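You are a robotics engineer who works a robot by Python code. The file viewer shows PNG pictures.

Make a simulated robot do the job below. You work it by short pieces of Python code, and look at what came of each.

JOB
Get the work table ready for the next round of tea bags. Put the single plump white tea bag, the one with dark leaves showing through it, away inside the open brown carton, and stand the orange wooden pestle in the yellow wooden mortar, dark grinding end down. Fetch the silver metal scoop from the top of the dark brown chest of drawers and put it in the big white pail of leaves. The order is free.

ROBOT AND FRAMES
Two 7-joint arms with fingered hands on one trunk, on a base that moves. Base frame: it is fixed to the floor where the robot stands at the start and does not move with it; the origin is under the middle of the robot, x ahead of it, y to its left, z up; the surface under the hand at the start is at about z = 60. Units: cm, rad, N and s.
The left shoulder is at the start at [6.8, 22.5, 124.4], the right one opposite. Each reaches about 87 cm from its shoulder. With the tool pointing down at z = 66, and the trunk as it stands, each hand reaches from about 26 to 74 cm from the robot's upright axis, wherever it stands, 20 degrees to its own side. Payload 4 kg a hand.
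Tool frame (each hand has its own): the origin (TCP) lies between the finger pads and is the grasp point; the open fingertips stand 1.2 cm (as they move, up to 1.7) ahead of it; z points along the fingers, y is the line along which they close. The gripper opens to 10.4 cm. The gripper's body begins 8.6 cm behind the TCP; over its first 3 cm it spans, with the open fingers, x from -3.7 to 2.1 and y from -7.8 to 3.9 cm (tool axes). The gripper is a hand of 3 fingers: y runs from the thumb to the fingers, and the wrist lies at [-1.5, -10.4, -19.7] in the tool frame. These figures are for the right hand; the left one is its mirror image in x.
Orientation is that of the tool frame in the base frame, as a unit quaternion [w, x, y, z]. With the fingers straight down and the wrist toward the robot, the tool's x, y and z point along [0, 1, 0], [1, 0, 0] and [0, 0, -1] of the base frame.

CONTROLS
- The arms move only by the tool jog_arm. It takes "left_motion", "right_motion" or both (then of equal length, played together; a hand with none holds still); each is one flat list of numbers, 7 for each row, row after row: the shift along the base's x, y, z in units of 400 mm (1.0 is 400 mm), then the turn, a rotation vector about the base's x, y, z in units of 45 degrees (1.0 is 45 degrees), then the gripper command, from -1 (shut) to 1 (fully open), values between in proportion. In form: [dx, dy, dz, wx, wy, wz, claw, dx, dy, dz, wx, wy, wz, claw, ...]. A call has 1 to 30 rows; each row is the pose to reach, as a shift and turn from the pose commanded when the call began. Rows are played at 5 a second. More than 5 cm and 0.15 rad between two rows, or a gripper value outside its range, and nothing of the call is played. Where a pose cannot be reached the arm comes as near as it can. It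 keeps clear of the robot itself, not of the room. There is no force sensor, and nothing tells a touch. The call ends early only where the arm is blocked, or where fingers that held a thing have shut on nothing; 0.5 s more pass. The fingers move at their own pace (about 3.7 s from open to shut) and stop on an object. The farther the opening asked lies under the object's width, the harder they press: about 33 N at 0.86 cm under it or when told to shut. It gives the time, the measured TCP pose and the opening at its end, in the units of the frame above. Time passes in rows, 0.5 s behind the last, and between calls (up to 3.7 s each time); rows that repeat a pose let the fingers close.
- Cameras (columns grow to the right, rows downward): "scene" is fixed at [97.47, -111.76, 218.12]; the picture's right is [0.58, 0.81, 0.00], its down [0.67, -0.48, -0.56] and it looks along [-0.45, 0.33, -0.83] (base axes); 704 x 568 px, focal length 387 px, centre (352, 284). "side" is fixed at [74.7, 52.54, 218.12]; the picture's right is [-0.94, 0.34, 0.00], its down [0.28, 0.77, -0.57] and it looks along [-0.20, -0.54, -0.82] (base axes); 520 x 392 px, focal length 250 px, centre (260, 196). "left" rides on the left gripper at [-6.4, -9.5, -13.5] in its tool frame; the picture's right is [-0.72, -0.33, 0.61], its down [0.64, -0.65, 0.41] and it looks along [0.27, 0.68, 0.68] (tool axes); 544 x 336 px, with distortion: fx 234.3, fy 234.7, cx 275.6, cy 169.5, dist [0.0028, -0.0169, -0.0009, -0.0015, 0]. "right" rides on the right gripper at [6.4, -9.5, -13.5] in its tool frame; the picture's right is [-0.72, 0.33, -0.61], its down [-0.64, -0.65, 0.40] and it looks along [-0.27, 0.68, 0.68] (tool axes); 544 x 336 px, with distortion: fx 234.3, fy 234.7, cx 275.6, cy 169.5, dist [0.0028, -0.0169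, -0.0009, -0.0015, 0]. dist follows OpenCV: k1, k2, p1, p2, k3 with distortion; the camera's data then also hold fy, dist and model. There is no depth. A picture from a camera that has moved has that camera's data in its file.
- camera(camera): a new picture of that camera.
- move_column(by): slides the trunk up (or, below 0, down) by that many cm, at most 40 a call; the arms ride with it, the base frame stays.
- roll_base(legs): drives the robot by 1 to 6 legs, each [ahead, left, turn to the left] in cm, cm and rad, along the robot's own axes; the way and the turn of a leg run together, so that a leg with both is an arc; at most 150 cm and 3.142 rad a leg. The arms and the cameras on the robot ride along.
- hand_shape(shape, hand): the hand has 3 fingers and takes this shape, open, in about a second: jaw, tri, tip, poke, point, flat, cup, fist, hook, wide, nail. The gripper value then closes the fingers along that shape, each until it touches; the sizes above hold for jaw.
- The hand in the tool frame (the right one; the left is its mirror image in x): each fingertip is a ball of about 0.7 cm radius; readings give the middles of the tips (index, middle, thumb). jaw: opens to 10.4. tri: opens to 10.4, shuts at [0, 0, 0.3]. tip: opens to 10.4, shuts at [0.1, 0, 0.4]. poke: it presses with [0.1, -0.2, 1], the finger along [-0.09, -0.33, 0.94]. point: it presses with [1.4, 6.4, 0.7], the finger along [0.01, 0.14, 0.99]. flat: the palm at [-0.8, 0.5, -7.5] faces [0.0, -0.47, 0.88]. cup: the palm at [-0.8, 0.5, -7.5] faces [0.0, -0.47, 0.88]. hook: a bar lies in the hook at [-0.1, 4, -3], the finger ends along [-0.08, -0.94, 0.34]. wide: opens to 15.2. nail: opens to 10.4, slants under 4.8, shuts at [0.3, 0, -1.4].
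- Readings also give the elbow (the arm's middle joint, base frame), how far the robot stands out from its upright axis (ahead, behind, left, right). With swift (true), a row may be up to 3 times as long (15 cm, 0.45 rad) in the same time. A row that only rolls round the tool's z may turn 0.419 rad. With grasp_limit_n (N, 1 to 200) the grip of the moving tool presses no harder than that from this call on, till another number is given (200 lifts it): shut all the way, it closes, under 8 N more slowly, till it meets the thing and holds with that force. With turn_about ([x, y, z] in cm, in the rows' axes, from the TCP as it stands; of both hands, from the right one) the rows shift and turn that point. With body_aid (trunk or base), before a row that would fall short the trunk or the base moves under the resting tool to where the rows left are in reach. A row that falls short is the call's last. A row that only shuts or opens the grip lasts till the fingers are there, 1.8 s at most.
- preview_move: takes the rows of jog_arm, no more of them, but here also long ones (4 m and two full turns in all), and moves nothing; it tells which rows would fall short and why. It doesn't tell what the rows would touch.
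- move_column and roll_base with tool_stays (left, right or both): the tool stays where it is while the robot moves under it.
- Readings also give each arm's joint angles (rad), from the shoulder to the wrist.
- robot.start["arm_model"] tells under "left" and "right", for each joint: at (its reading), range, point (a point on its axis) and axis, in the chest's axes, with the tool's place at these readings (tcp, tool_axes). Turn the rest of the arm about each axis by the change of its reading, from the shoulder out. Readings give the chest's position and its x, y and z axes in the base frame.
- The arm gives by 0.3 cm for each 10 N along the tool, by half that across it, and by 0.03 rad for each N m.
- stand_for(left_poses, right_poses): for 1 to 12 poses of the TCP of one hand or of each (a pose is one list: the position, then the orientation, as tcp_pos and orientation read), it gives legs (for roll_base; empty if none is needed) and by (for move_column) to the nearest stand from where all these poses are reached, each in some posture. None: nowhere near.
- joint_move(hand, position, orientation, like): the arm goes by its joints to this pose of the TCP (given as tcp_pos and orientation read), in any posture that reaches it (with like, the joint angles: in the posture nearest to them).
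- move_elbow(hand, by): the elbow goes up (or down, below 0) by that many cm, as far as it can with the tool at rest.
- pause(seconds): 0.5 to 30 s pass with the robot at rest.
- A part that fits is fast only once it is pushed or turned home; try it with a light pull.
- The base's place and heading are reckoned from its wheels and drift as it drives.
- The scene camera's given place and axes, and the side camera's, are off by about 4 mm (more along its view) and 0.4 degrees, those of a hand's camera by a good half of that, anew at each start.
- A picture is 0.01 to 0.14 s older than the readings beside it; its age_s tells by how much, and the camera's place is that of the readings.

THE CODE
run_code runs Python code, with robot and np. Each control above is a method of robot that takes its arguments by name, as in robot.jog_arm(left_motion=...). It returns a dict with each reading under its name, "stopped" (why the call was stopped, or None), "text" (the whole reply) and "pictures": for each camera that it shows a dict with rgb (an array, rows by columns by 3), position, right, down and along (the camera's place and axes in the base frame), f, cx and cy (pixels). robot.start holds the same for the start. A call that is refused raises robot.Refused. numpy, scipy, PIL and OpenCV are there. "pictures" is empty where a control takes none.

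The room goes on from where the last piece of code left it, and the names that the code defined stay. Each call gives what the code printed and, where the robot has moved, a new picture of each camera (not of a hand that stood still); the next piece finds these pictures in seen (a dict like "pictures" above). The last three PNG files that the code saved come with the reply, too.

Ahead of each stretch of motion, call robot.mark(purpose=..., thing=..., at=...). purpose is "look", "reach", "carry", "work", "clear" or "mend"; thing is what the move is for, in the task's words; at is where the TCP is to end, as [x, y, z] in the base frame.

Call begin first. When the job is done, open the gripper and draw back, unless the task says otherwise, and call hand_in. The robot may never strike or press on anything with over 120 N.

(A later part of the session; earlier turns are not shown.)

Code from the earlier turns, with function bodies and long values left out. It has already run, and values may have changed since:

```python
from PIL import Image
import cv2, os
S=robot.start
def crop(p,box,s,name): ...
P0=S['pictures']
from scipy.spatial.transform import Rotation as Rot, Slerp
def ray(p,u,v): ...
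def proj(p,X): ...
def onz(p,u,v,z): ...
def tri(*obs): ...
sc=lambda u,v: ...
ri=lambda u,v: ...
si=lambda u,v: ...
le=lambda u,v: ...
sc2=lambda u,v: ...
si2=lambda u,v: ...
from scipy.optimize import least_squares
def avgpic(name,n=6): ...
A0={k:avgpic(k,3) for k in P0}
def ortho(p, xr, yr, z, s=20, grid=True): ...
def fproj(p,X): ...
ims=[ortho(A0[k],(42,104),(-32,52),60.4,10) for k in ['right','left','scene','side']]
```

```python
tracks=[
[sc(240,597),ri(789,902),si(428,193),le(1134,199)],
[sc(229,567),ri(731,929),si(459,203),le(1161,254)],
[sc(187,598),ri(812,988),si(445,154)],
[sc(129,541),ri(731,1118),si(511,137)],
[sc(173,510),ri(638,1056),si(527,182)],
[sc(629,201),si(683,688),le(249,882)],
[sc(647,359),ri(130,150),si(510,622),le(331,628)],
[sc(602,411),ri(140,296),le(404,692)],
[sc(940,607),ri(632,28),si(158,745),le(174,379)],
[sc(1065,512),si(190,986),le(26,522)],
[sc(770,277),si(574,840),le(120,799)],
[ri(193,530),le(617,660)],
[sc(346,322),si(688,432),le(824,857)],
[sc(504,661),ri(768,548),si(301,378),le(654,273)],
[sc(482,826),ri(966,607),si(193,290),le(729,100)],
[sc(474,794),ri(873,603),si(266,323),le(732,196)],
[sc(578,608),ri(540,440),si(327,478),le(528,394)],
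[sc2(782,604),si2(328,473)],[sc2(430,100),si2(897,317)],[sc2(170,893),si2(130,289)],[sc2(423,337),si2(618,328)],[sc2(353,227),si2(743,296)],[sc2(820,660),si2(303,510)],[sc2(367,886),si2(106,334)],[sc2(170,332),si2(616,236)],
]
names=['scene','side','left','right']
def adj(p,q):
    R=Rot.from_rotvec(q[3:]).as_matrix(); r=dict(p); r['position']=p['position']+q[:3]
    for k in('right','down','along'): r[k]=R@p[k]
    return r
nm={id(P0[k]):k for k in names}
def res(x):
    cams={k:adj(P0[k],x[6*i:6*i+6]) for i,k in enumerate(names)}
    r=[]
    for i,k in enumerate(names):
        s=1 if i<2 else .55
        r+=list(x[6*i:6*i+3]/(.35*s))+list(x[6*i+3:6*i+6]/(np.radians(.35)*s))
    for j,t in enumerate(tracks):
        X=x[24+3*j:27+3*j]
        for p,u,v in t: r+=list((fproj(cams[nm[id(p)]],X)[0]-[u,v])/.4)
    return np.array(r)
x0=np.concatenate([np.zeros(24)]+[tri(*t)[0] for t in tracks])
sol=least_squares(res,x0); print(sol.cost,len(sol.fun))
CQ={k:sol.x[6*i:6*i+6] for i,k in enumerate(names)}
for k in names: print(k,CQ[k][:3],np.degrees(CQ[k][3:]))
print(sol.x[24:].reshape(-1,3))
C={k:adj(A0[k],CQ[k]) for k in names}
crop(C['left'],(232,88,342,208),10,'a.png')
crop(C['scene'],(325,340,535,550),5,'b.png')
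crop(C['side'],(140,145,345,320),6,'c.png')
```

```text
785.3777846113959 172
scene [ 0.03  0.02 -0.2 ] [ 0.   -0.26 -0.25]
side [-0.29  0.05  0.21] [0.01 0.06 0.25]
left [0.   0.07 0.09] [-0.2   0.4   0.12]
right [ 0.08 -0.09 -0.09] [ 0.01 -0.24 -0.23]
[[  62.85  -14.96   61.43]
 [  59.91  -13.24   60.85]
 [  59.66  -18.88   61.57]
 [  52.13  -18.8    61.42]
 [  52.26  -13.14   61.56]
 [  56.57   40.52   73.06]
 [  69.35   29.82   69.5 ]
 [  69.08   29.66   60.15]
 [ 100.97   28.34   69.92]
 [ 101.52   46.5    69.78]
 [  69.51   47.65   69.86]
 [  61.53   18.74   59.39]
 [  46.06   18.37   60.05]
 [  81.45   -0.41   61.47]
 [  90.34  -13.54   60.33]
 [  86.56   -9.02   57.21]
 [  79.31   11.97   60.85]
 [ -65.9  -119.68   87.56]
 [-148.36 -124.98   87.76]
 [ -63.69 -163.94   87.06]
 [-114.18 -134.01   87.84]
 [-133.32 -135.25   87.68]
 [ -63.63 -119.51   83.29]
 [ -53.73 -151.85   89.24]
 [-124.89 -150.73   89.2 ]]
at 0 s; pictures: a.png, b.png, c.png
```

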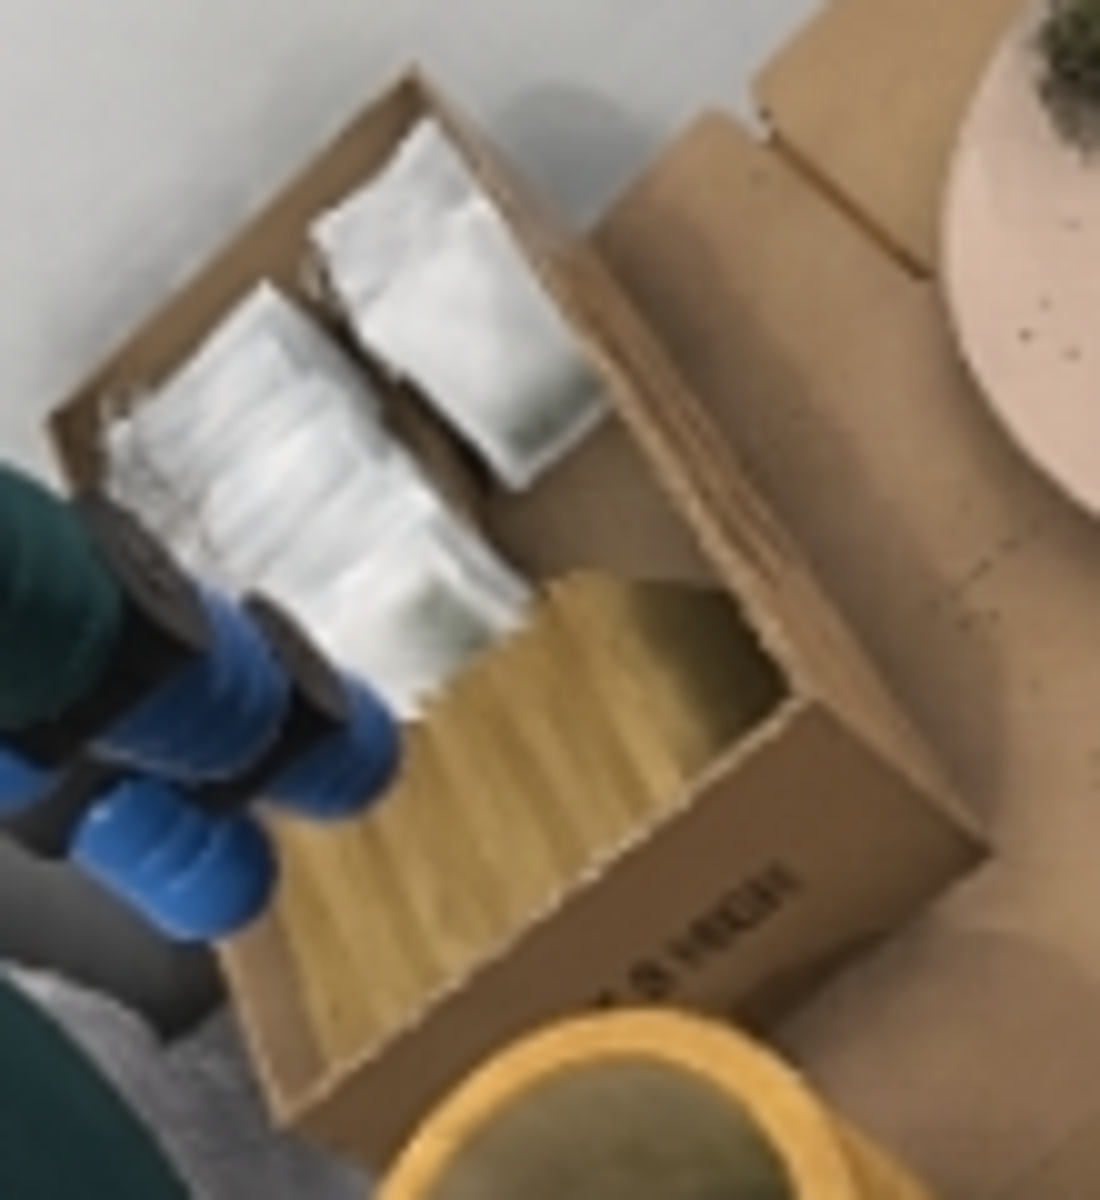

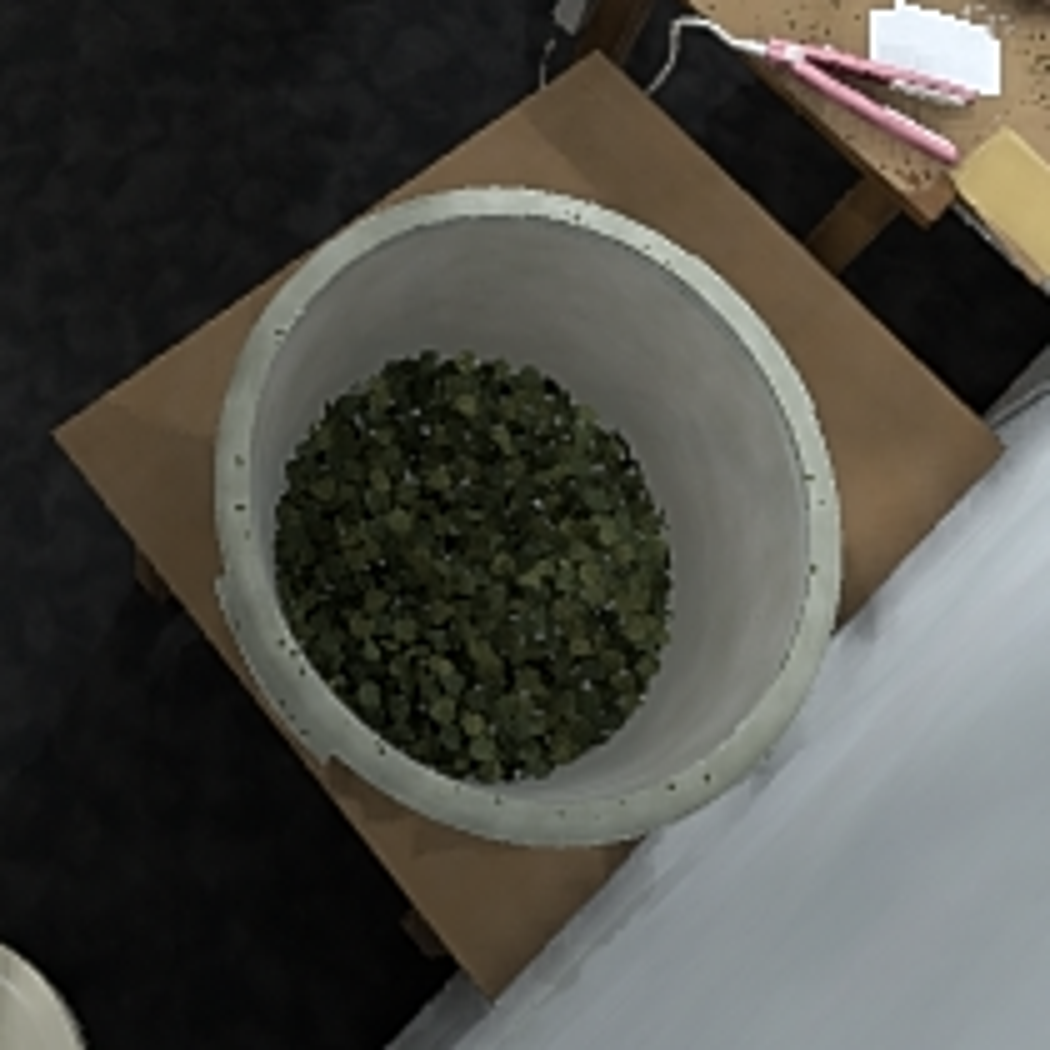

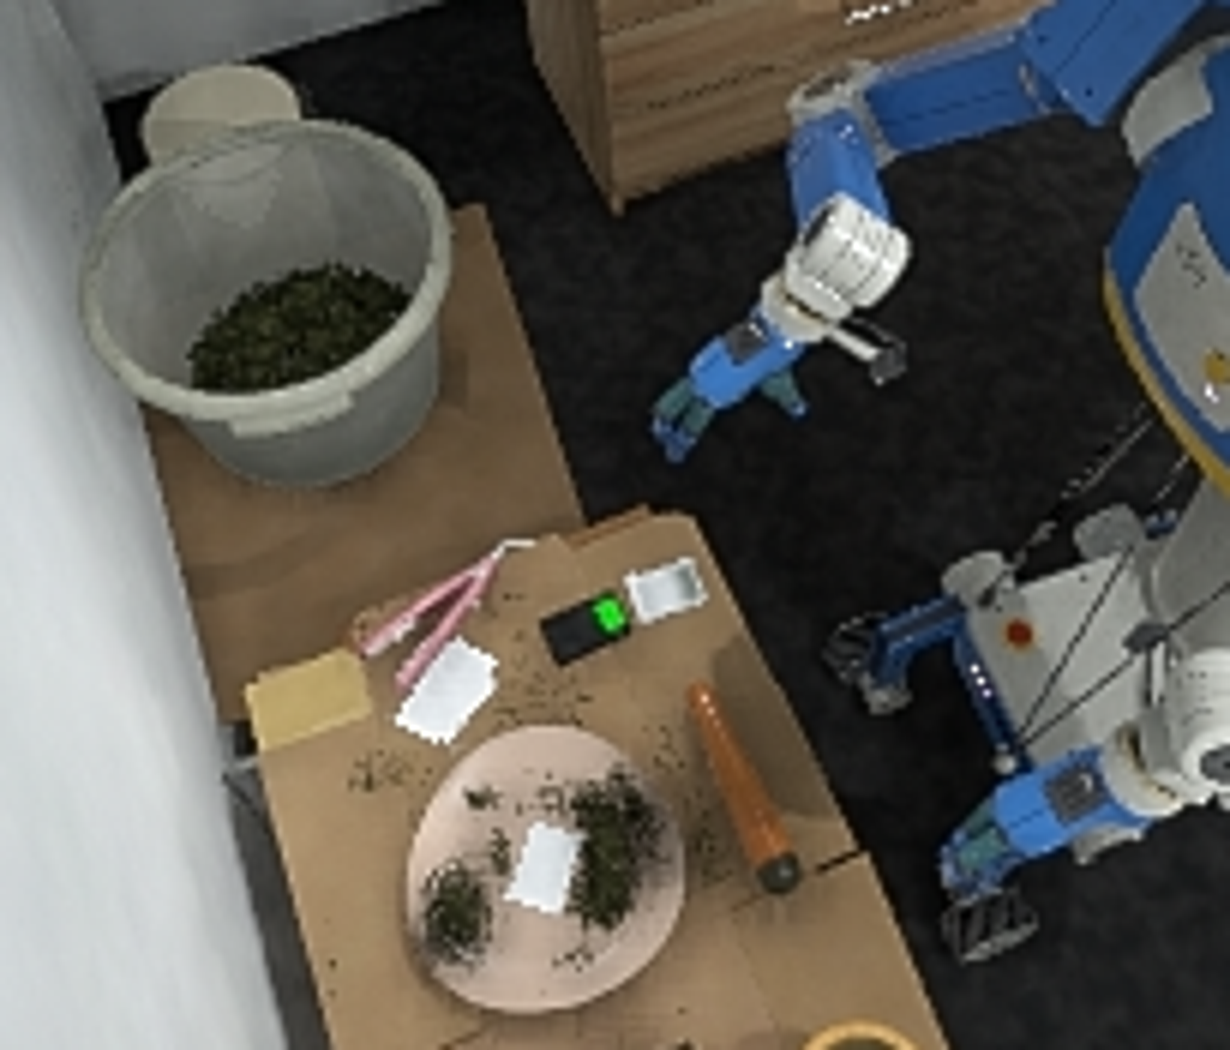

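```python
tracks.pop(15)
x0=np.concatenate([np.zeros(24)]+[tri(*t)[0] for t in tracks])
sol=least_squares(res,x0,loss='soft_l1',f_scale=2); print(sol.cost,len(sol.fun),np.abs(sol.fun).max())
CQ={k:sol.x[6*i:6*i+6] for i,k in enumerate(names)}
for k in names: print(k,CQ[k][:3],np.degrees(CQ[k][3:]))
print(sol.x[24:].reshape(-1,3))
C={k:adj(A0[k],CQ[k]) for k in names}
sc=lambda u,v:(C['scene'],430+u/5,200+v/5)
ri=lambda u,v:(C['right'],u/4,v/4)
si=lambda u,v:(C['side'],170+u/6,215+v/6)
le=lambda u,v:(C['left'],230+u/4,v/4)
sc2=lambda u,v:(C['scene'],u/6,110+v/6)
si2=lambda u,v:(C['side'],300+u/8,30+v/8)
le3=lambda u,v:(C['left'],232+u/10,88+v/10)
sc3=lambda u,v:(C['scene'],325+u/5,340+v/5)
si3=lambda u,v:(C['side'],140+u/6,145+v/6)
print('pestle dark',tri(sc(424,366),ri(78,592),si(599,452),le(690,698)))
print('pestle thin',tri(sc(288,478),ri(518,853),si(519,276),le(1038,422)))
print('short row front bottom left',tri(le3(515,490),si(288,797)))
print('short row back top right',tri(le3(430,118),si(166,752)))
print('long row back top right',tri(le3(266,283),si(184,852)))
print('env far right top',tri(le3(590,570),si(400,715),sc(770,448)))
print('env near left top',tri(le3(325,1065),si(562,838),sc(752,297)))
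print('env far left top',tri(si(430,886),sc(852,377)))
print('stand corner',tri(sc3(52,432),si3(483,203)))
print('wheel FR',tri(sc(125,460),si3(850,650)))
print('leg R foot',onz(*le(1200,685),0),onz(*le(1160,660),0),'leg L foot',onz(*le(640,1103),0),onz(*le(666,1083),0))
print('wheel FL',onz(*si3(985,925),6),onz(*le(1010,1230),8),onz(*le(1070,1195),8))
# pail rim circle
def fitcircle(obs,x0):
    def r(x): return [np.linalg.norm(onz(*o,x[2])[:2]-x[:2])-x[3] for o in obs]
    s=least_squares(r,x0); return s.x,np.abs(s.fun).max()
print('rim inner',fitcircle([sc3(*q) for q in[(500,216),(300,320),(251,480),(320,680),(560,803),(760,715),(808,540),(700,305)]]+[si3(*q) for q in [(310,136),(433,230),(380,335),(230,394),(103,300),(170,180)]],[80,-70,80,18]))
print('leaves',fitcircle([sc3(*q) for q in[(440,356),(320,420),(276,530),(520,780),(640,700),(670,560),(590,415)]]+[si3(*q) for q in [(190,360),(230,300),(320,265),(400,288)]],[80,-70,60,15]))
print('mortar inner',fitcircle([le(*q) for q in[(260,775),(328,860),(300,945),(235,983),(160,900),(185,822)]]+[sc(*q) for q in[(572,195),(620,163),(686,210),(640,243)]]+[si(*q) for q in [(621,690),(745,688),(683,617),(685,759)]],[56,40,73,5]))
```

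```text
126.95975134604896 164 53.087815734404984
scene [ 0.11 -0.11  0.17] [-0.03 -0.36 -0.18]
side [-0.19 -0.21 -0.19] [ 0.06  0.05 -0.03]
left [-0.05 -0.    0.02] [-0.09  0.24 -0.03]
right [ 0.07  0.1  -0.02] [ 0.05 -0.07  0.02]
[[  62.74  -14.82   61.5 ]
 [  59.8   -13.09   60.93]
 [  59.7   -18.7    61.15]
 [  52.13  -18.65   60.97]
 [  52.24  -12.95   61.1 ]
 [  56.73   40.49   73.  ]
 [  69.01   29.88   69.82]
 [  68.72   29.73   60.54]
 [ 100.76   28.49   70.08]
 [ 101.6    46.29   70.01]
 [  69.65   47.55   69.95]
 [  61.02   18.74   60.26]
 [  46.18   18.36   59.92]
 [  81.32   -0.28   61.57]
 [  90.3   -13.46   60.35]
 [  81.3    10.5    60.72]
 [ -67.45 -120.19   86.15]
 [-151.17 -125.67   86.  ]
 [ -65.63 -165.1    85.32]
 [-116.54 -134.78   86.17]
 [-135.98 -136.06   85.93]
 [ -65.14 -120.02   81.85]
 [ -55.41 -152.79   87.65]
 [-127.6  -151.76   87.41]]
pestle dark (array([55.27, 17.75, 62.91]), array([0.18, 0.27, 0.18, 0.01]))
pestle thin (array([56.5 , -2.37, 62.27]), array([0.15, 0.11, 0.24, 0.36]))
short row front bottom left (array([92.14, 35.39, 61.05]), array([0.03, 0.03]))
short row back top right (array([100.38,  29.32,  68.5 ]), array([0.05, 0.05]))
long row back top right (array([100.47,  37.11,  68.46]), array([0.04, 0.04]))
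env far right top (array([81.05, 33.52, 66.59]), array([0.19, 0.47, 0.62]))
env near left top (array([70.42, 46.42, 68.5 ]), array([0.67, 0.57, 0.78]))
env far left top (array([81.6 , 46.31, 67.48]), array([0.31, 0.31]))
stand corner (array([ 59.26, -92.56,  41.74]), array([0.02, 0.02]))
wheel FR (array([39.29, -5.42, 49.92]), array([2.47, 2.47]))
leg R foot [ 56.81 -20.61   0.  ] [ 60.46 -20.47  -0.  ] leg L foot [52.95 42.95  0.  ] [53.25 39.57  0.  ]
wheel FL [25.   20.67  6.  ] [30.64 23.2   8.  ] [30.71 18.13  8.  ]
rim inner (array([ 88.77, -69.89,  70.19,  19.9 ]), np.float64(0.9222371554744093))
leaves (array([ 88.85, -70.42,  45.87,  16.37]), np.float64(0.21295395956321528))
mortar inner (array([56.92, 40.41, 73.59,  5.3 ]), np.float64(0.2666479477502772))
at 0 s; pictures: none, as the robot has not moved
```

```python
ST={'r':S}
def q2R(q): return Rot.from_quat([q[1],q[2],q[3],q[0]])
def R2q(R): x,y,z,w=R.as_quat(); return [float(w),float(x),float(y),float(z)]
R0=Rot.from_matrix(np.array([[0,1,0],[1,0,0],[0,0,-1]],float).T)
Rx=lambda a:Rot.from_euler('x',a,degrees=True); Ry=lambda a:Rot.from_euler('y',a,degrees=True); Rz=lambda a:Rot.from_euler('z',a,degrees=True)
GR={'left':1.0,'right':1.0}
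def g_of(w): return float(np.clip(w/10.4*2-1,-1,1))
def cur(h): r=ST['r']; return np.array(r[h+'_tcp_pos'],float),q2R(r[h+'_orientation'])
def upd(r,hands=('left','right')):
    ST['r']=r
    print('t',r['t'],'stopped',r['stopped'],'base',r['robot x, y, heading'],'chest',r['chest position'])
    for h in hands: print(h,r[h+'_tcp_pos'],r[h+'_orientation'],'w',r[h+'_width'],'tips',r[h+'_fingertips'],'elbow',r[h+'_elbow'],'q',r[h+'_joint angles'])
    return r
from scipy.ndimage import gaussian_filter1d
def dense(h,wps,v,w,sm,start=None):
    p,R=cur(h) if start is None else start
    W=[(p,R,GR[h])]+[(np.array(a,float),b,c) for a,b,c in wps]
    T=[0]
    for a,b in zip(W[:-1],W[1:]): T.append(T[-1]+max(np.linalg.norm(b[0]-a[0])/v,(b[1]*a[1].inv()).magnitude()/w,1e-3))
    T=np.array(T); N=400; t=np.linspace(0,T[-1],N)
    P=np.stack([np.interp(t,T,[x[0][i] for x in W]) for i in range(3)],1)-p
    RV=(Slerp(T,Rot.concatenate([x[1] for x in W]))(np.clip(t,0,T[-1]))*R.inv()).as_rotvec()
    G=np.interp(t,T,[x[2] for x in W])
    D=np.hstack([P,RV])
    if sm>0 and len(wps)>1:
        E=np.vstack([2*D[0]-D[:0:-1],D,2*D[-1]-D[-2::-1]]); D=gaussian_filter1d(E,sm/T[-1]*N,axis=0)[N-1:2*N-1]
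    return np.hstack([D,G[:,None]]),T[-1]
def mkrows(paths,v=4.0,w=0.13,sm=0.7,n=None,start=None):
    Ds={h:dense(h,wp,v,w,sm,start) for h,wp in paths.items()}
    L=max(d[1] for d in Ds.values())
    n=n or int(np.ceil(L+1.8))
    sp=np.minimum(1,np.minimum(np.arange(1,n+1),np.arange(n,0,-1))/2.7); s=np.cumsum(sp)/sp.sum()
    out={}
    for h,(D,_) in Ds.items():
        X=np.stack([np.interp(s,np.linspace(0,1,len(D)),D[:,i]) for i in range(7)],1)
        X[:,:3]/=40; X[:,3:6]/=np.pi/4
        out[h+'_motion']=[float(a) for a in X.ravel()]
    return out
def go(paths,v=4.0,w=0.13,sm=0.7,n=None,**kw):
    rows=mkrows(paths,v,w,sm,n)
    r=robot.jog_arm(**rows,**kw)
    for h in paths: GR[h]=paths[h][-1][2]
    return upd(r,list(paths))
def pv(paths,v=4.0,w=0.13,sm=0.7,n=None):
    rows=mkrows(paths,v,w,sm,n); print({k:len(a)//7 for k,a in rows.items()}); print(robot.preview_move(**rows)['text'])
def pvlong(h,wps,off=np.zeros(3)):
    p,R=cur(h); rows=[]
    for a,b,*c in wps: rows+=list((np.array(a)-off-p)/40)+list((b*R.inv()).as_rotvec()/(np.pi/4))+[1.]
    print(robot.preview_move(**{h+'_motion':[float(x) for x in rows]})['text'])
print('stool',onz(C['scene'],513,213,0),onz(C['scene'],532,194,0),onz(C['scene'],486,184,0),onz(C['scene'],517,155,45))
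for z in (30,45,60,75): print('sack',z,onz(*si(700,880),z),onz(*si(380,1045),z),onz(*sc(880,92),z))
poses=[[56,4.5,62.2]+R2q(R0),[57,40.4,92]+R2q(Rz(30)*Rx(-90)*R0),[57,40.4,79]+R2q(Rz(30)*Rx(-90)*R0),[56,-16,61.5]+R2q(Rz(-90)*R0),[87,33,65]+R2q(R0)]
print(robot.stand_for(left_poses=poses)['text'])
print(robot.stand_for(left_poses=poses+[[87,33,68]+R2q(Ry(-30)*Rz(-90)*R0)])['text'])
```

```text
stool [ -0.95 113.4    0.  ] [ -6.18 141.96   0.  ] [-35.86 120.5    0.  ] [-16.22 111.68  45.  ]
sack 30 [57.12 54.02 30.  ] [92.39 55.68 30.  ] [ 51.71 128.69  30.  ]
sack 45 [58.51 53.89 45.  ] [90.96 55.41 45.  ] [ 55.36 109.53  45.  ]
sack 60 [59.89 53.75 60.  ] [89.53 55.14 60.  ] [59.02 90.36 60.  ]
sack 75 [61.28 53.62 75.  ] [88.1  54.88 75.  ] [62.67 71.2  75.  ]
legs: [[22.5, 7.5, 0.0]]
by: -20.0
legs: [[22.5, 7.5, 0.0]]
by: -30.0
at 0 s; pictures: scene, side
```

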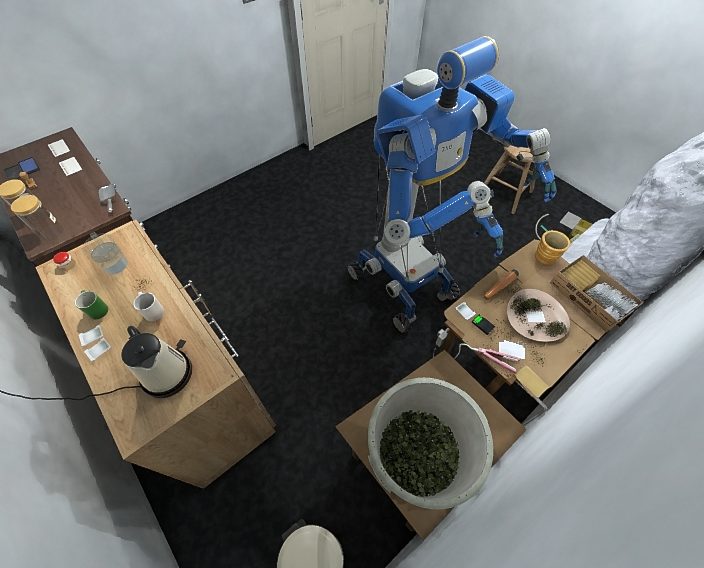

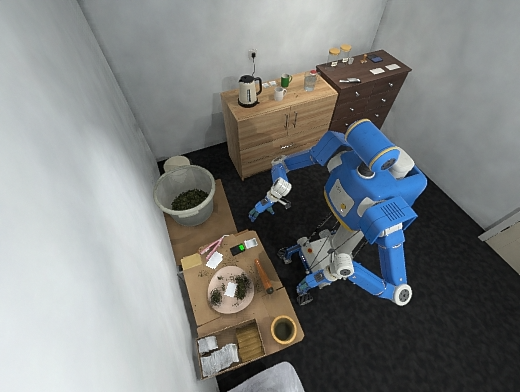

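```python
AM=S['arm_model']
def fk(h,q):
    m=AM[h]; R=np.eye(3); t=np.zeros(3); pts=[]
    for i in range(7):
        p=np.array(m['point'][i]); a=np.array(m['axis'][i]); a=a/np.linalg.norm(a)
        pts.append(R@p+t)
        Ri=Rot.from_rotvec(a*(q[i]-m['at'][i])).as_matrix()
        t=R@(p-Ri@p)+t; R=R@Ri
    return R@np.array(m['tcp'])+t,R@np.array(m['tool_axes']).T,np.array(pts)
def ik(h,p,R,chest,yaw,q0):
    Z=Rz(yaw); pl=Z.inv().apply(np.array(p,float)-chest); Rl=(Z.inv()*R).as_matrix()
    lo,hi=np.array(AM[h]['range']).T
    def r(q):
        a,b,_=fk(h,q); return np.concatenate([a-pl,20*Rot.from_matrix(b@Rl.T).as_rotvec(),.15*(q-q0)])
    s=least_squares(r,np.clip(q0,lo+.021,hi-.021),bounds=(lo+.02,hi-.02))
    pts=Z.apply(fk(h,s.x)[2])+chest
    return s.x,np.linalg.norm(s.fun[:6]),pts
def chk(h,seq,chest,yaw=0,q=None):
    q=np.array(ST['r'][h+'_joint angles']) if q is None else q
    for p,R,*_ in seq:
        q,e,pts=ik(h,p,R,np.array(chest,float),yaw,q); print(np.array(p),'err %.2f'%e,q,'elbow',pts[3],'wrist',pts[5])
    return q
Rm=Rz(25)*Rx(-90)*R0
seq=[([56,4.5,70],R0),([56,4.5,62.2],R0),([56,15,80],Rx(-35)*R0),([57,40.4,92],Rm),([57,40.4,79],Rm),([54,50,85],Rm),([56,15,85],Rz(-40)*Rx(-40)*R0),([56,-16,61.5],Rz(-90)*R0),([70,10,80],Rz(-45)*R0),([87,33,75],R0),([87,33,65],R0),([87,33,68],Ry(-35)*Rz(-90)*R0)]
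for ch in ([16,3,106],):
    print(ch); chk('left',seq,ch)
chk('right',[([16+40,3-31,82],R0)],[16,3,106])
# pestle outline
ims=[ortho(C[k],(49,63),(-22,24),62.4,30) for k in ['right','left','scene']]
Image.fromarray(np.vstack(ims)).save('a.png')
```

```text
[16, 3, 106]
[56.   4.5 70. ] err 0.00 [ 0.16  0.23 -0.83  2.22 -0.23 -1.74  0.84] elbow [30.37 30.33 75.22] wrist [45.56  6.01 89.73]
[56.   4.5 62.2] err 0.00 [ 0.09  0.28 -0.88  2.05 -0.27 -1.5   0.93] elbow [27.8  31.88 75.01] wrist [45.56  6.   81.93]
[56 15 80] err 0.41 [-0.12  0.22 -0.01  2.49  0.64 -1.55  0.56] elbow [21.63 32.27 74.74] wrist [46.05 27.77 95.14]
[57.  40.4 92. ] err 0.00 [-0.11  0.15  0.93  2.12  1.64 -1.37  0.61] elbow [21.   32.52 74.82] wrist [39.2  53.87 90.5 ]
[57.  40.4 79. ] err 0.00 [-0.14  0.02  0.9   1.83  1.66 -1.41  0.2 ] elbow [20.01 28.3  74.22] wrist [39.2  53.87 77.5 ]
[54 50 85] err 0.00 [-0.12  0.28  1.04  1.72  1.8  -1.5   0.32] elbow [20.08 36.66 76.12] wrist [36.2  63.47 83.5 ]
[56 15 85] err 0.00 [ 0.22  0.38  0.1   2.17  1.35 -1.78  0.25] elbow [33.22 37.17 77.97] wrist [56.9  32.31 99.15]
[ 56.  -16.   61.5] err 0.00 [ 0.5  -0.02 -0.86  1.43  0.72 -1.18 -0.59] elbow [39.78 21.14 78.81] wrist [57.51 -5.57 81.23]
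[70 10 80] err 0.00 [ 0.51  0.32 -0.27  1.94  0.67 -1.63 -0.1 ] elbow [41.98 32.95 80.98] wrist [63.69 18.44 99.73]
[87 33 75] err 0.00 [ 0.66  0.47 -0.07  1.3   0.43 -1.29  0.13] elbow [45.75 37.16 86.  ] wrist [76.56 34.5  94.73]
[87 33 65] err 0.00 [ 0.6   0.41 -0.1   1.1   0.4  -1.04  0.09] elbow [44.45 35.59 83.94] wrist [76.57 34.5  84.73]
[87 33 68] err 0.01 [ 0.64  0.46  0.08  0.93  1.15 -1.25 -2.04] elbow [45.35 37.46 85.76] wrist [76.92 43.43 85.03]
[ 56 -28  82] err 0.04 [-0.41  1.89  0.11  2.49  0.83 -0.82  1.29] elbow [ 25.07 -50.16 115.42] wrist [ 45.58 -29.55 101.74]
at 0 s; pictures: a.png
```

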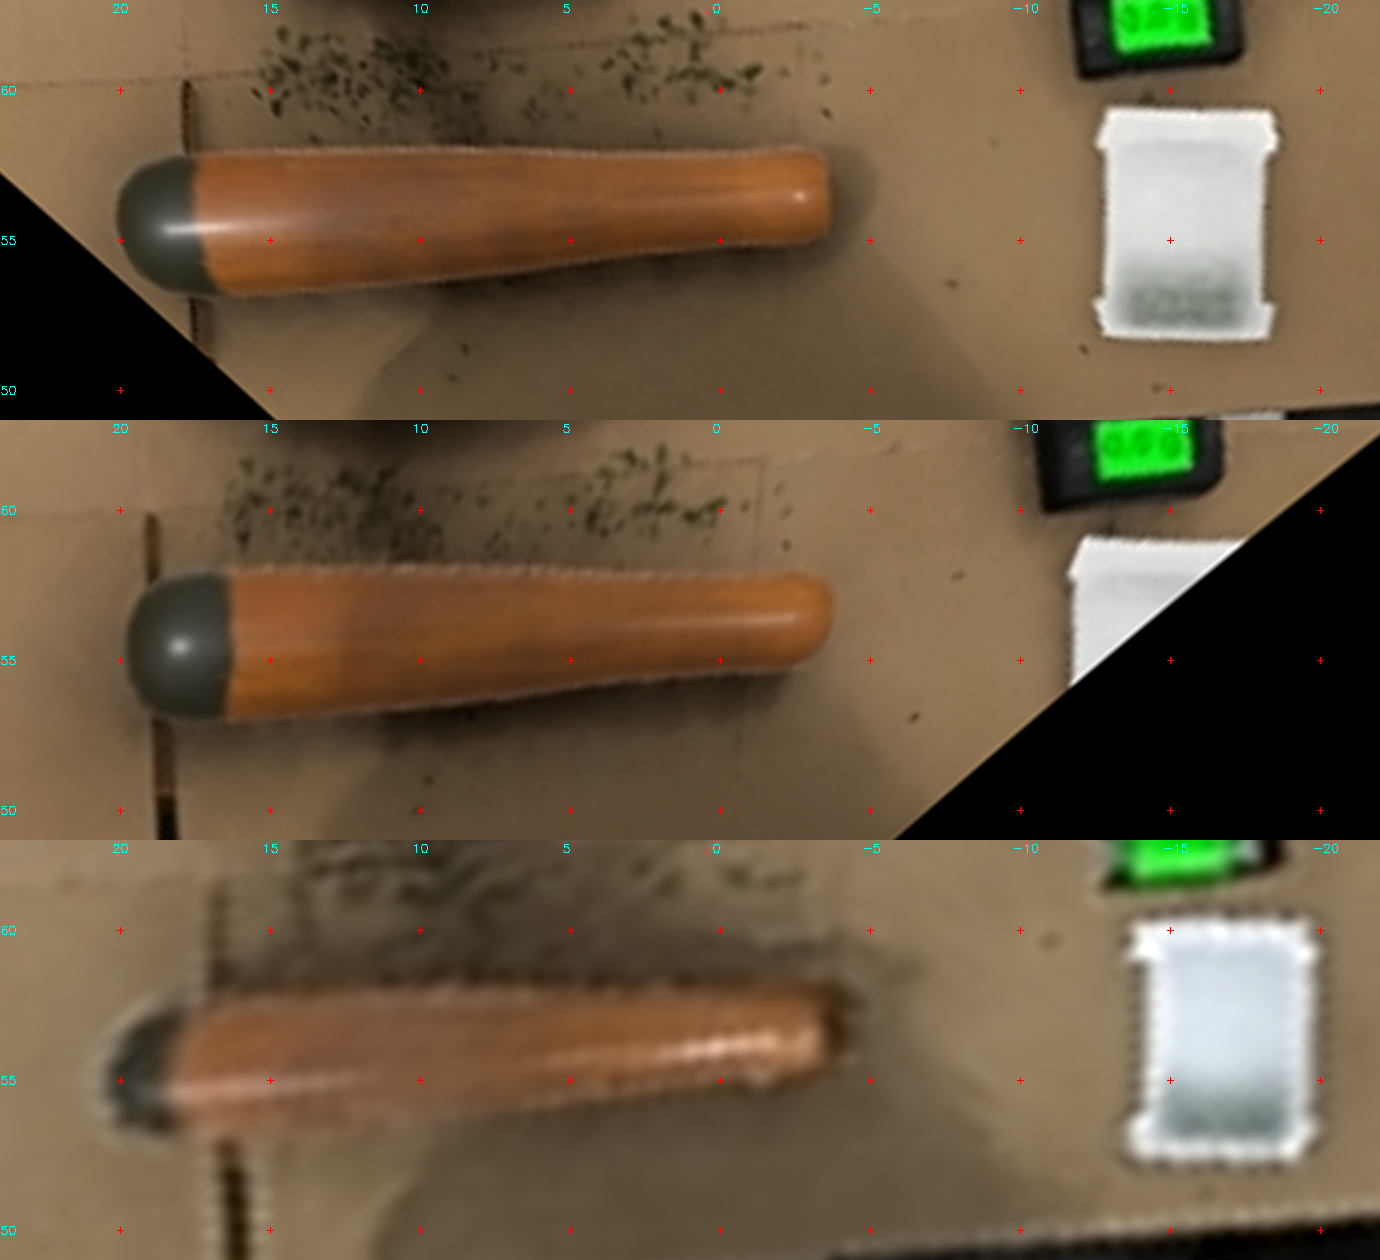

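```python
robot.mark(purpose='reach',thing='orange wooden pestle',at=[56.0,4.0,62.2])
r=upd(robot.roll_base(legs=[[16,3,0]]),[])
r=upd(robot.move_column(by=-18))
Rp=Rz(2.7)*R0
pr=cur('right')[0]
path={'left':[([56.0,8,76],Rp,g_of(7.5)),([56.05,4.0,69],Rp,g_of(6.5))],'right':[([pr[0]-5,-29,pr[2]],R0,1.0)]}
pv(path)
```

```text
t 2.1 stopped None base [16.12, 2.85, 0.001] chest [16.13, 2.93, 124.21]
t 4.9 stopped None base [16.12, 2.84, 0.001] chest [16.14, 2.94, 106.23]
left [57.15, 32.36, 81.11] [0.0, 0.707, 0.707, -0.001] w 10.37 tips [[-0.61, 5.79, 0.32], [1.17, 5.92, 0.42], [0.0, -5.94, 0.18]] elbow [23.73, 48.5, 84.08] q [-0.086, 0.792, 0.127, 2.505, 0.675, -1.63, 0.529]
right [65.72, -8.9, 82.67] [0.0, 0.707, 0.707, -0.001] w 10.35 tips [[0.58, 5.78, 0.27], [-1.16, 5.93, 0.42], [-0.03, -5.95, 0.19]] elbow [43.5, -35.74, 86.77] q [0.593, 0.656, -0.567, 2.269, 0.464, -1.829, 0.977]
{'left_motion': 11, 'right_motion': 11}
left hand would fall short: row 2, 3, 4, 5, 6, 7, 8, 9 (row 2: joint 4 at its end (1 is at the shoulder); short by 2.7 cm and 0.0 rad; another posture of the arm reaches the last pose; with body_aid the robot looks for a place from which the rows are in reach)
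left fingertips at the last pose, as now bent (base frame): [[61.8, 3.7, 68.8], [61.8, 5.4, 68.7], [50.1, 3.7, 68.9]]
right fingertips at the last pose, as now bent (base frame): [[66.4, -28.4, 82.3], [66.5, -30.1, 82.2], [54.7, -29.0, 82.4]]
at 5 s; pictures: scene, right, left, side
```

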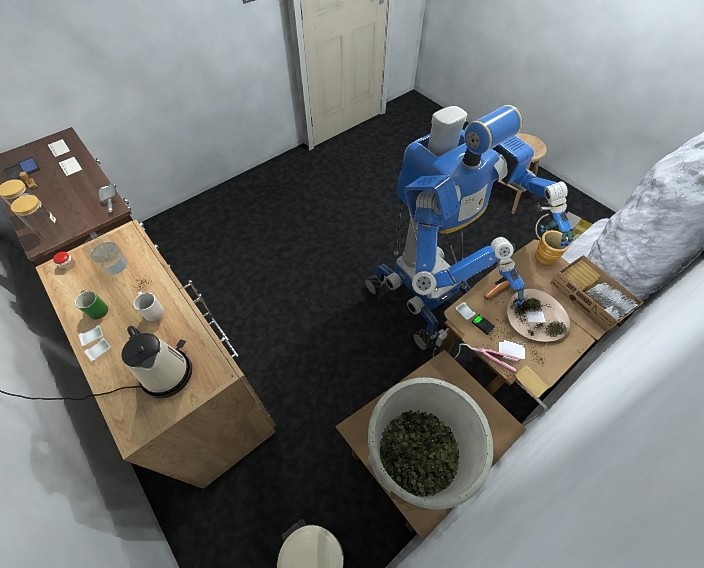

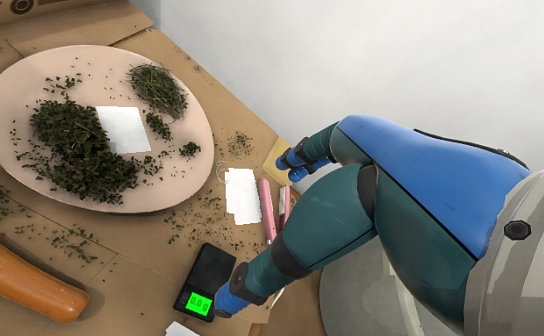

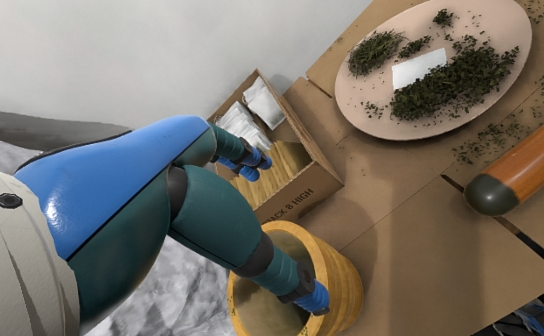

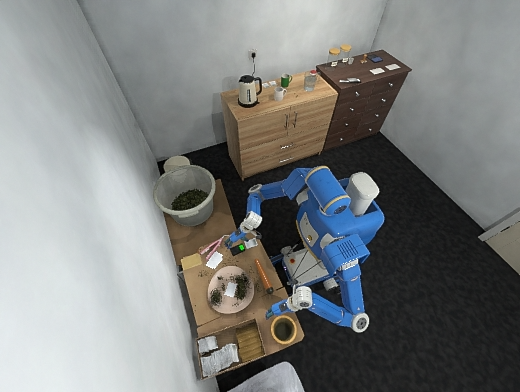

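```python
def hc(p,k):
    # carry the start correction of a hand camera over in camera axes
    p0=P0[k]; M0=np.stack([p0['right'],p0['down'],p0['along']],1); M=np.stack([p['right'],p['down'],p['along']],1)
    T=M@M0.T
    return adj(p,np.concatenate([T@CQ[k][:3],T@CQ[k][3:]]))
def cam(k,n=2):
    ps=[robot.camera(camera=k)['pictures'][k] for i in range(n)]
    p=dict(ps[-1]); p['rgb']=np.stack([q['rgb'] for q in ps]).mean(0).round().astype(np.uint8); return hc(p,k)
L1=cam('left');R1=cam('right')
ims=[ortho(p,(45,95),(-25,50),60.4,11) for p in [L1,R1,C['left'],C['right']]]
Image.fromarray(np.vstack([np.hstack(ims[:2]),np.hstack(ims[2:])])).save('a.png')
path={'left':[([59.5,21,77],Rp,g_of(9)),([56.3,6,72.5],Rp,g_of(7)),([56.05,4.0,68],Rp,g_of(6.5))],'right':[([pr[0]-5,-29,pr[2]],R0,1.0)]}
pv(path)
```

```text
{'left_motion': 11, 'right_motion': 11}
every row is in reach
left fingertips at the last pose, as now bent (base frame): [[61.8, 3.7, 67.8], [61.8, 5.4, 67.7], [50.1, 3.7, 67.9]]
right fingertips at the last pose, as now bent (base frame): [[66.4, -28.4, 82.3], [66.5, -30.1, 82.2], [54.7, -29.0, 82.4]]
at 5 s; pictures: scene, side, a.png
```

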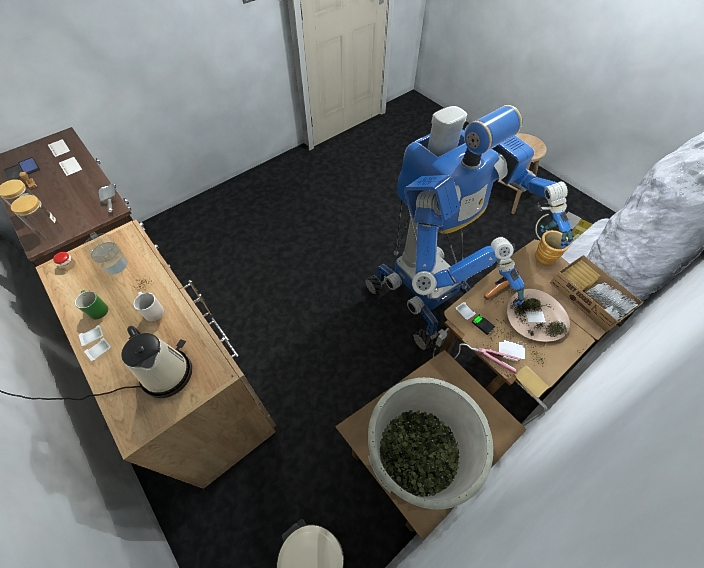

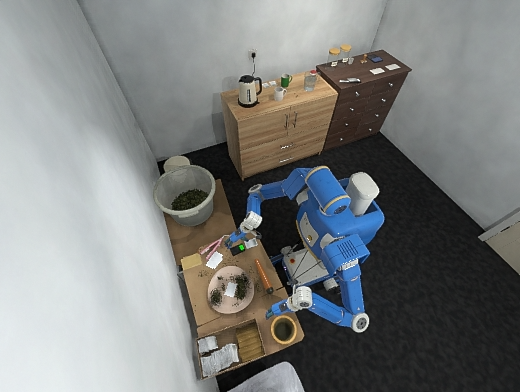

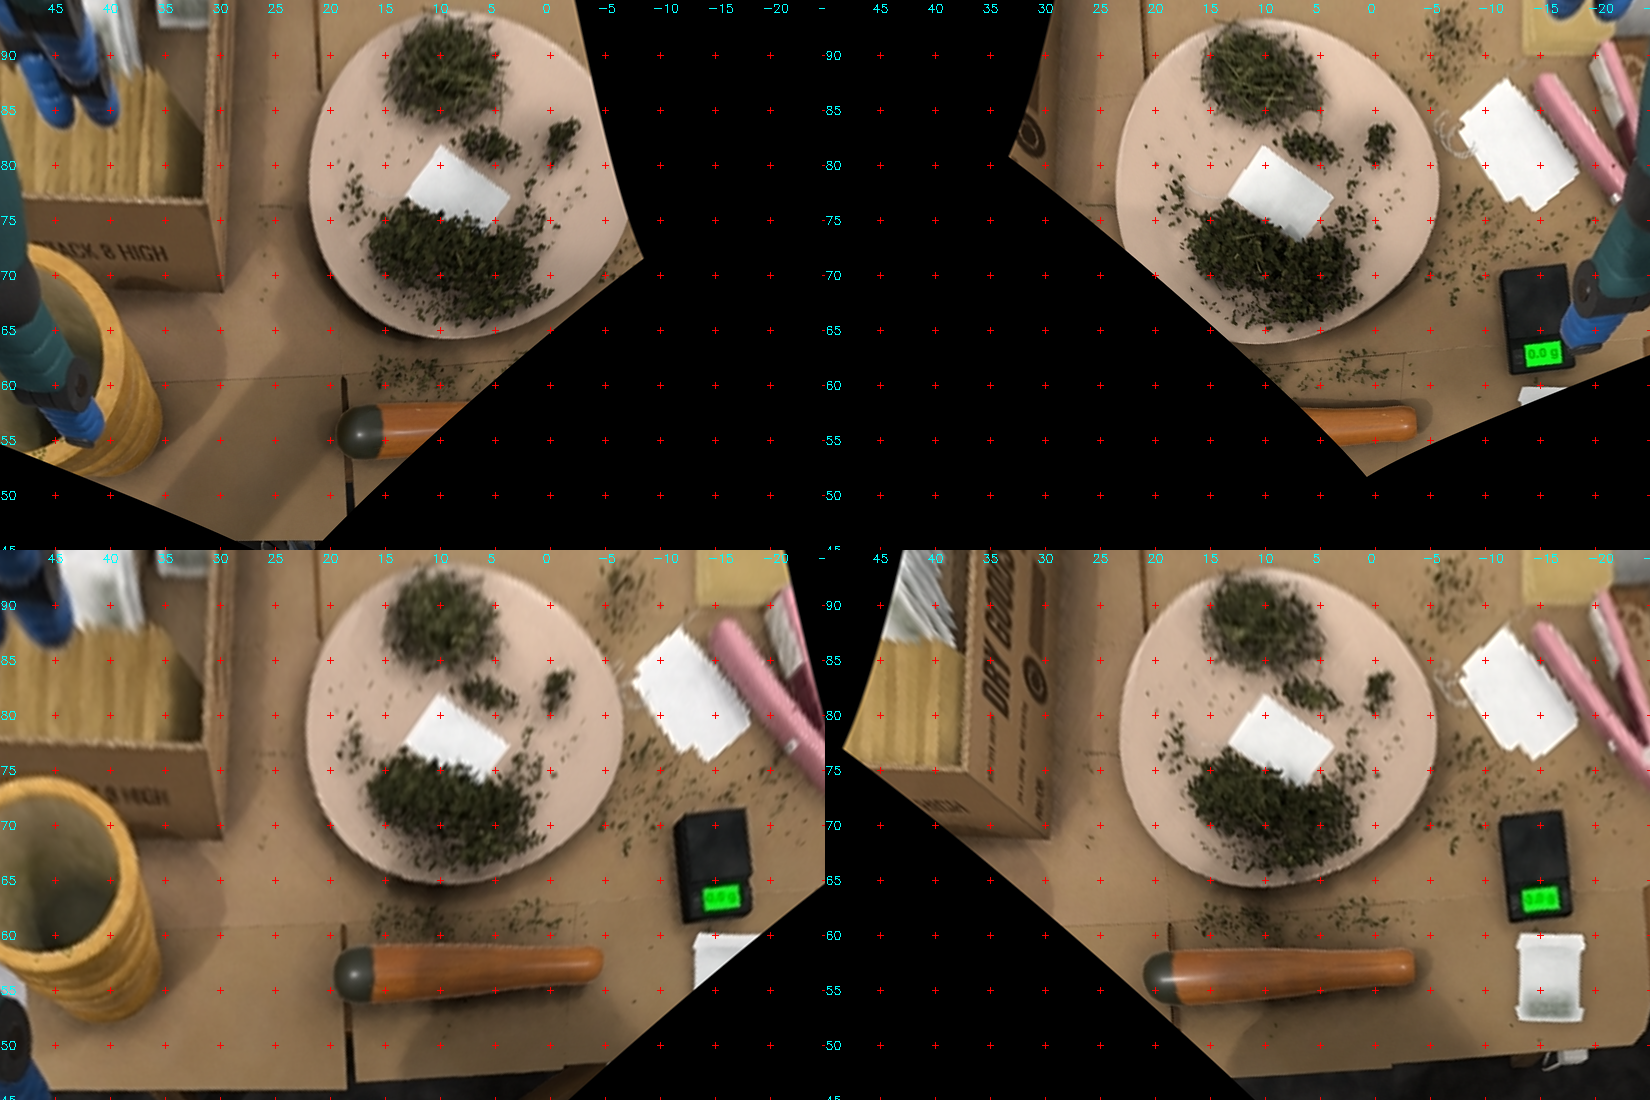

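```python
robot.mark(purpose='reach',thing='orange wooden pestle',at=[55.85,4.0,62.1])
path={'left':[([59.5,21,77],Rp,g_of(9)),([56.2,6,72.5],Rp,g_of(7)),([55.85,4.0,68],Rp,g_of(6.5))],'right':[([pr[0]-5,-31,pr[2]],R0,1.0)]}
go(path)
L2=cam('left')
ims=[ortho(L2,(49,65),(-22,24),z,30) for z in (62.1,60.4)]
Image.fromarray(np.vstack(ims)).save('a.png')
```

```text
t 8.3 stopped None base [16.12, 2.84, 0.001] chest [16.18, 2.71, 106.19]
left [55.67, 3.84, 68.19] [-0.002, 0.691, 0.723, 0.002] w 6.5 tips [[-0.56, 3.9, 0.33], [1.08, 3.99, 0.42], [-0.03, -4.04, 0.28]] elbow [32.39, 32.1, 76.13] q [0.225, 0.295, -0.932, 2.18, -0.216, -1.744, 1.018]
right [60.66, -30.82, 82.45] [-0.001, 0.707, 0.707, -0.001] w 10.35 tips [[0.58, 5.78, 0.27], [-1.16, 5.93, 0.42], [-0.03, -5.95, 0.19]] elbow [24.46, -48.11, 91.12] q [-0.061, 1.072, 0.136, 2.349, 0.867, -1.429, 0.597]
at 8 s; pictures: scene, right, left, side, a.png
```

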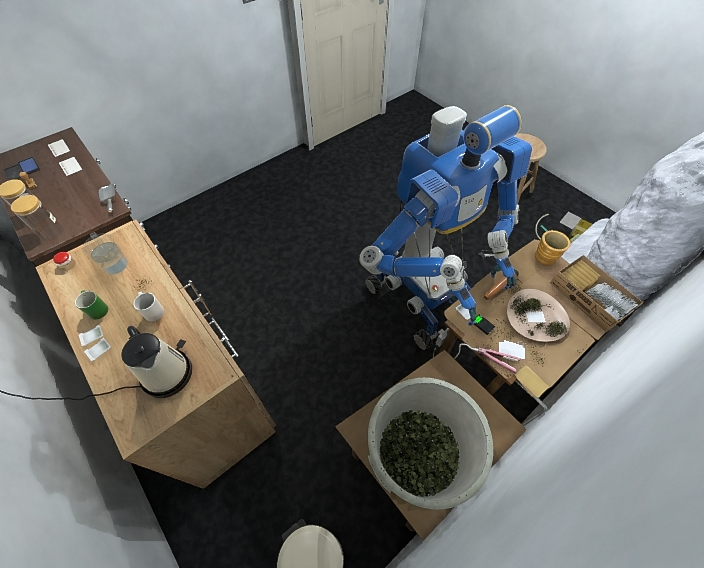

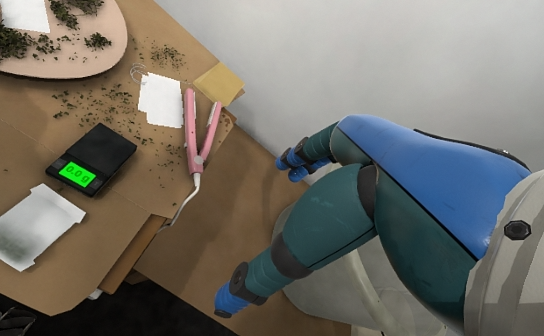

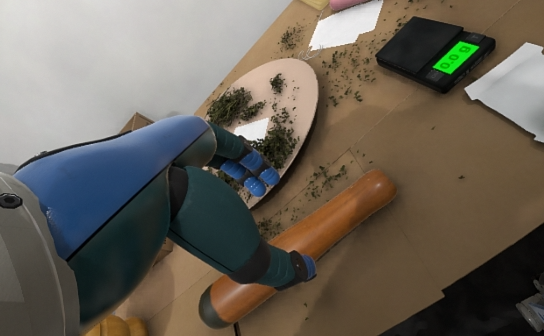

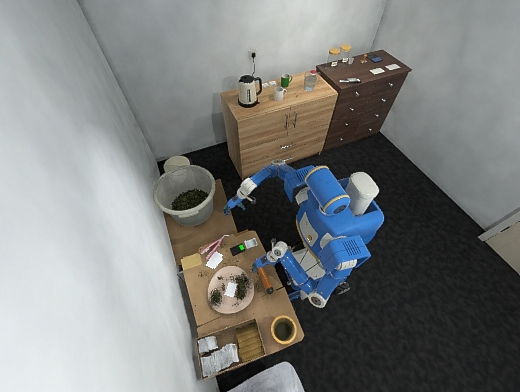

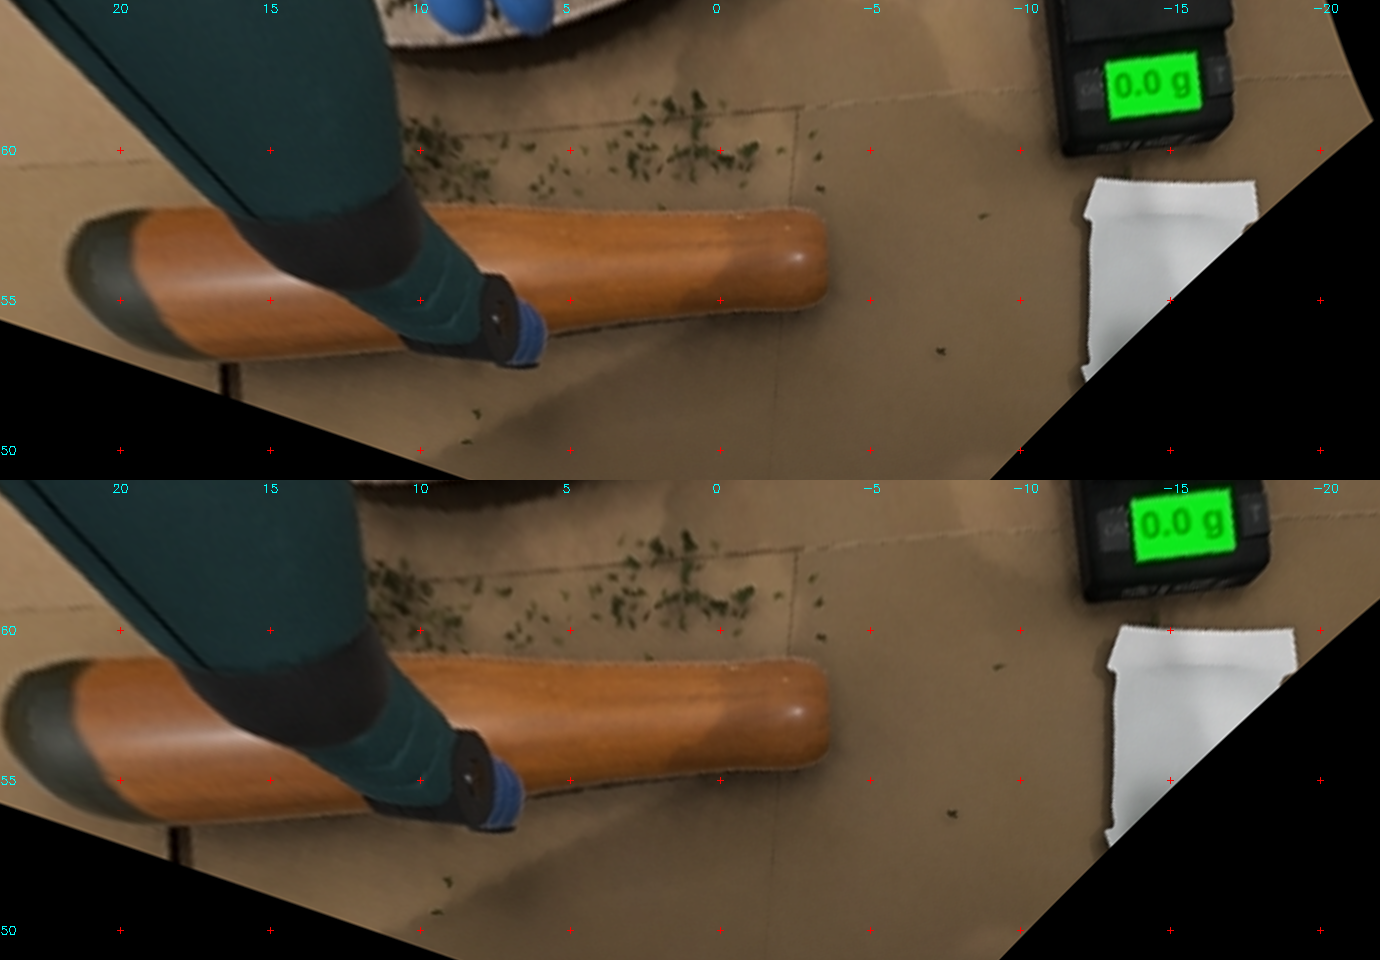

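```python
def grip(h,g,n=1,**kw):
    r=robot.jog_arm(**{h+'_motion':[0,0,0,0,0,0,g]*n},**kw); GR[h]=g; return upd(r,[h])
def go_grip(h,wps,g,v=2.5,w=0.13,ng=1,**kw):
    rows=mkrows({h:wps},v=v,w=w); m=rows[h+'_motion']; m+=(m[-7:-1]+[g])*ng
    r=robot.jog_arm(**rows,**kw); GR[h]=g; return upd(r,[h])
robot.mark(purpose='reach',thing='orange wooden pestle',at=[55.9,4.0,62.15])
r=go_grip('left',[([55.9,4.0,62.2],Rp,g_of(6.0))],-1.0)
print(r['text'][:300])
L3=cam('left'); crop(L3,(150,60,544,336),3,'a.png')
```

```text
t 11.8 stopped None base [16.12, 2.84, 0.001] chest [16.18, 2.71, 106.22]
left [55.89, 3.97, 61.88] [0.0, 0.691, 0.723, -0.002] w 2.67 tips [[-0.45, 1.87, 0.34], [1.03, 2.02, 0.38], [-0.04, -2.38, 0.34]] elbow [30.53, 33.23, 76.18] q [0.169, 0.333, -0.969, 2.044, -0.248, -1.548, 1.089]
t: 11.8
left_tcp_pos: [55.89, 3.97, 61.88]
left_orientation: [0.0, 0.691, 0.723, -0.002]
left_width: 2.67
left_shape: jaw
left_fingertips: [[-0.45, 1.87, 0.34], [1.03, 2.02, 0.38], [-0.04, -2.38, 0.34]]
left_joint angles: [0.169, 0.333, -0.969, 2.044, -0.248, -1.548, 1.089]
left_elbow: [30.53, 33.23
at 12 s; pictures: scene, left, side, a.png
```

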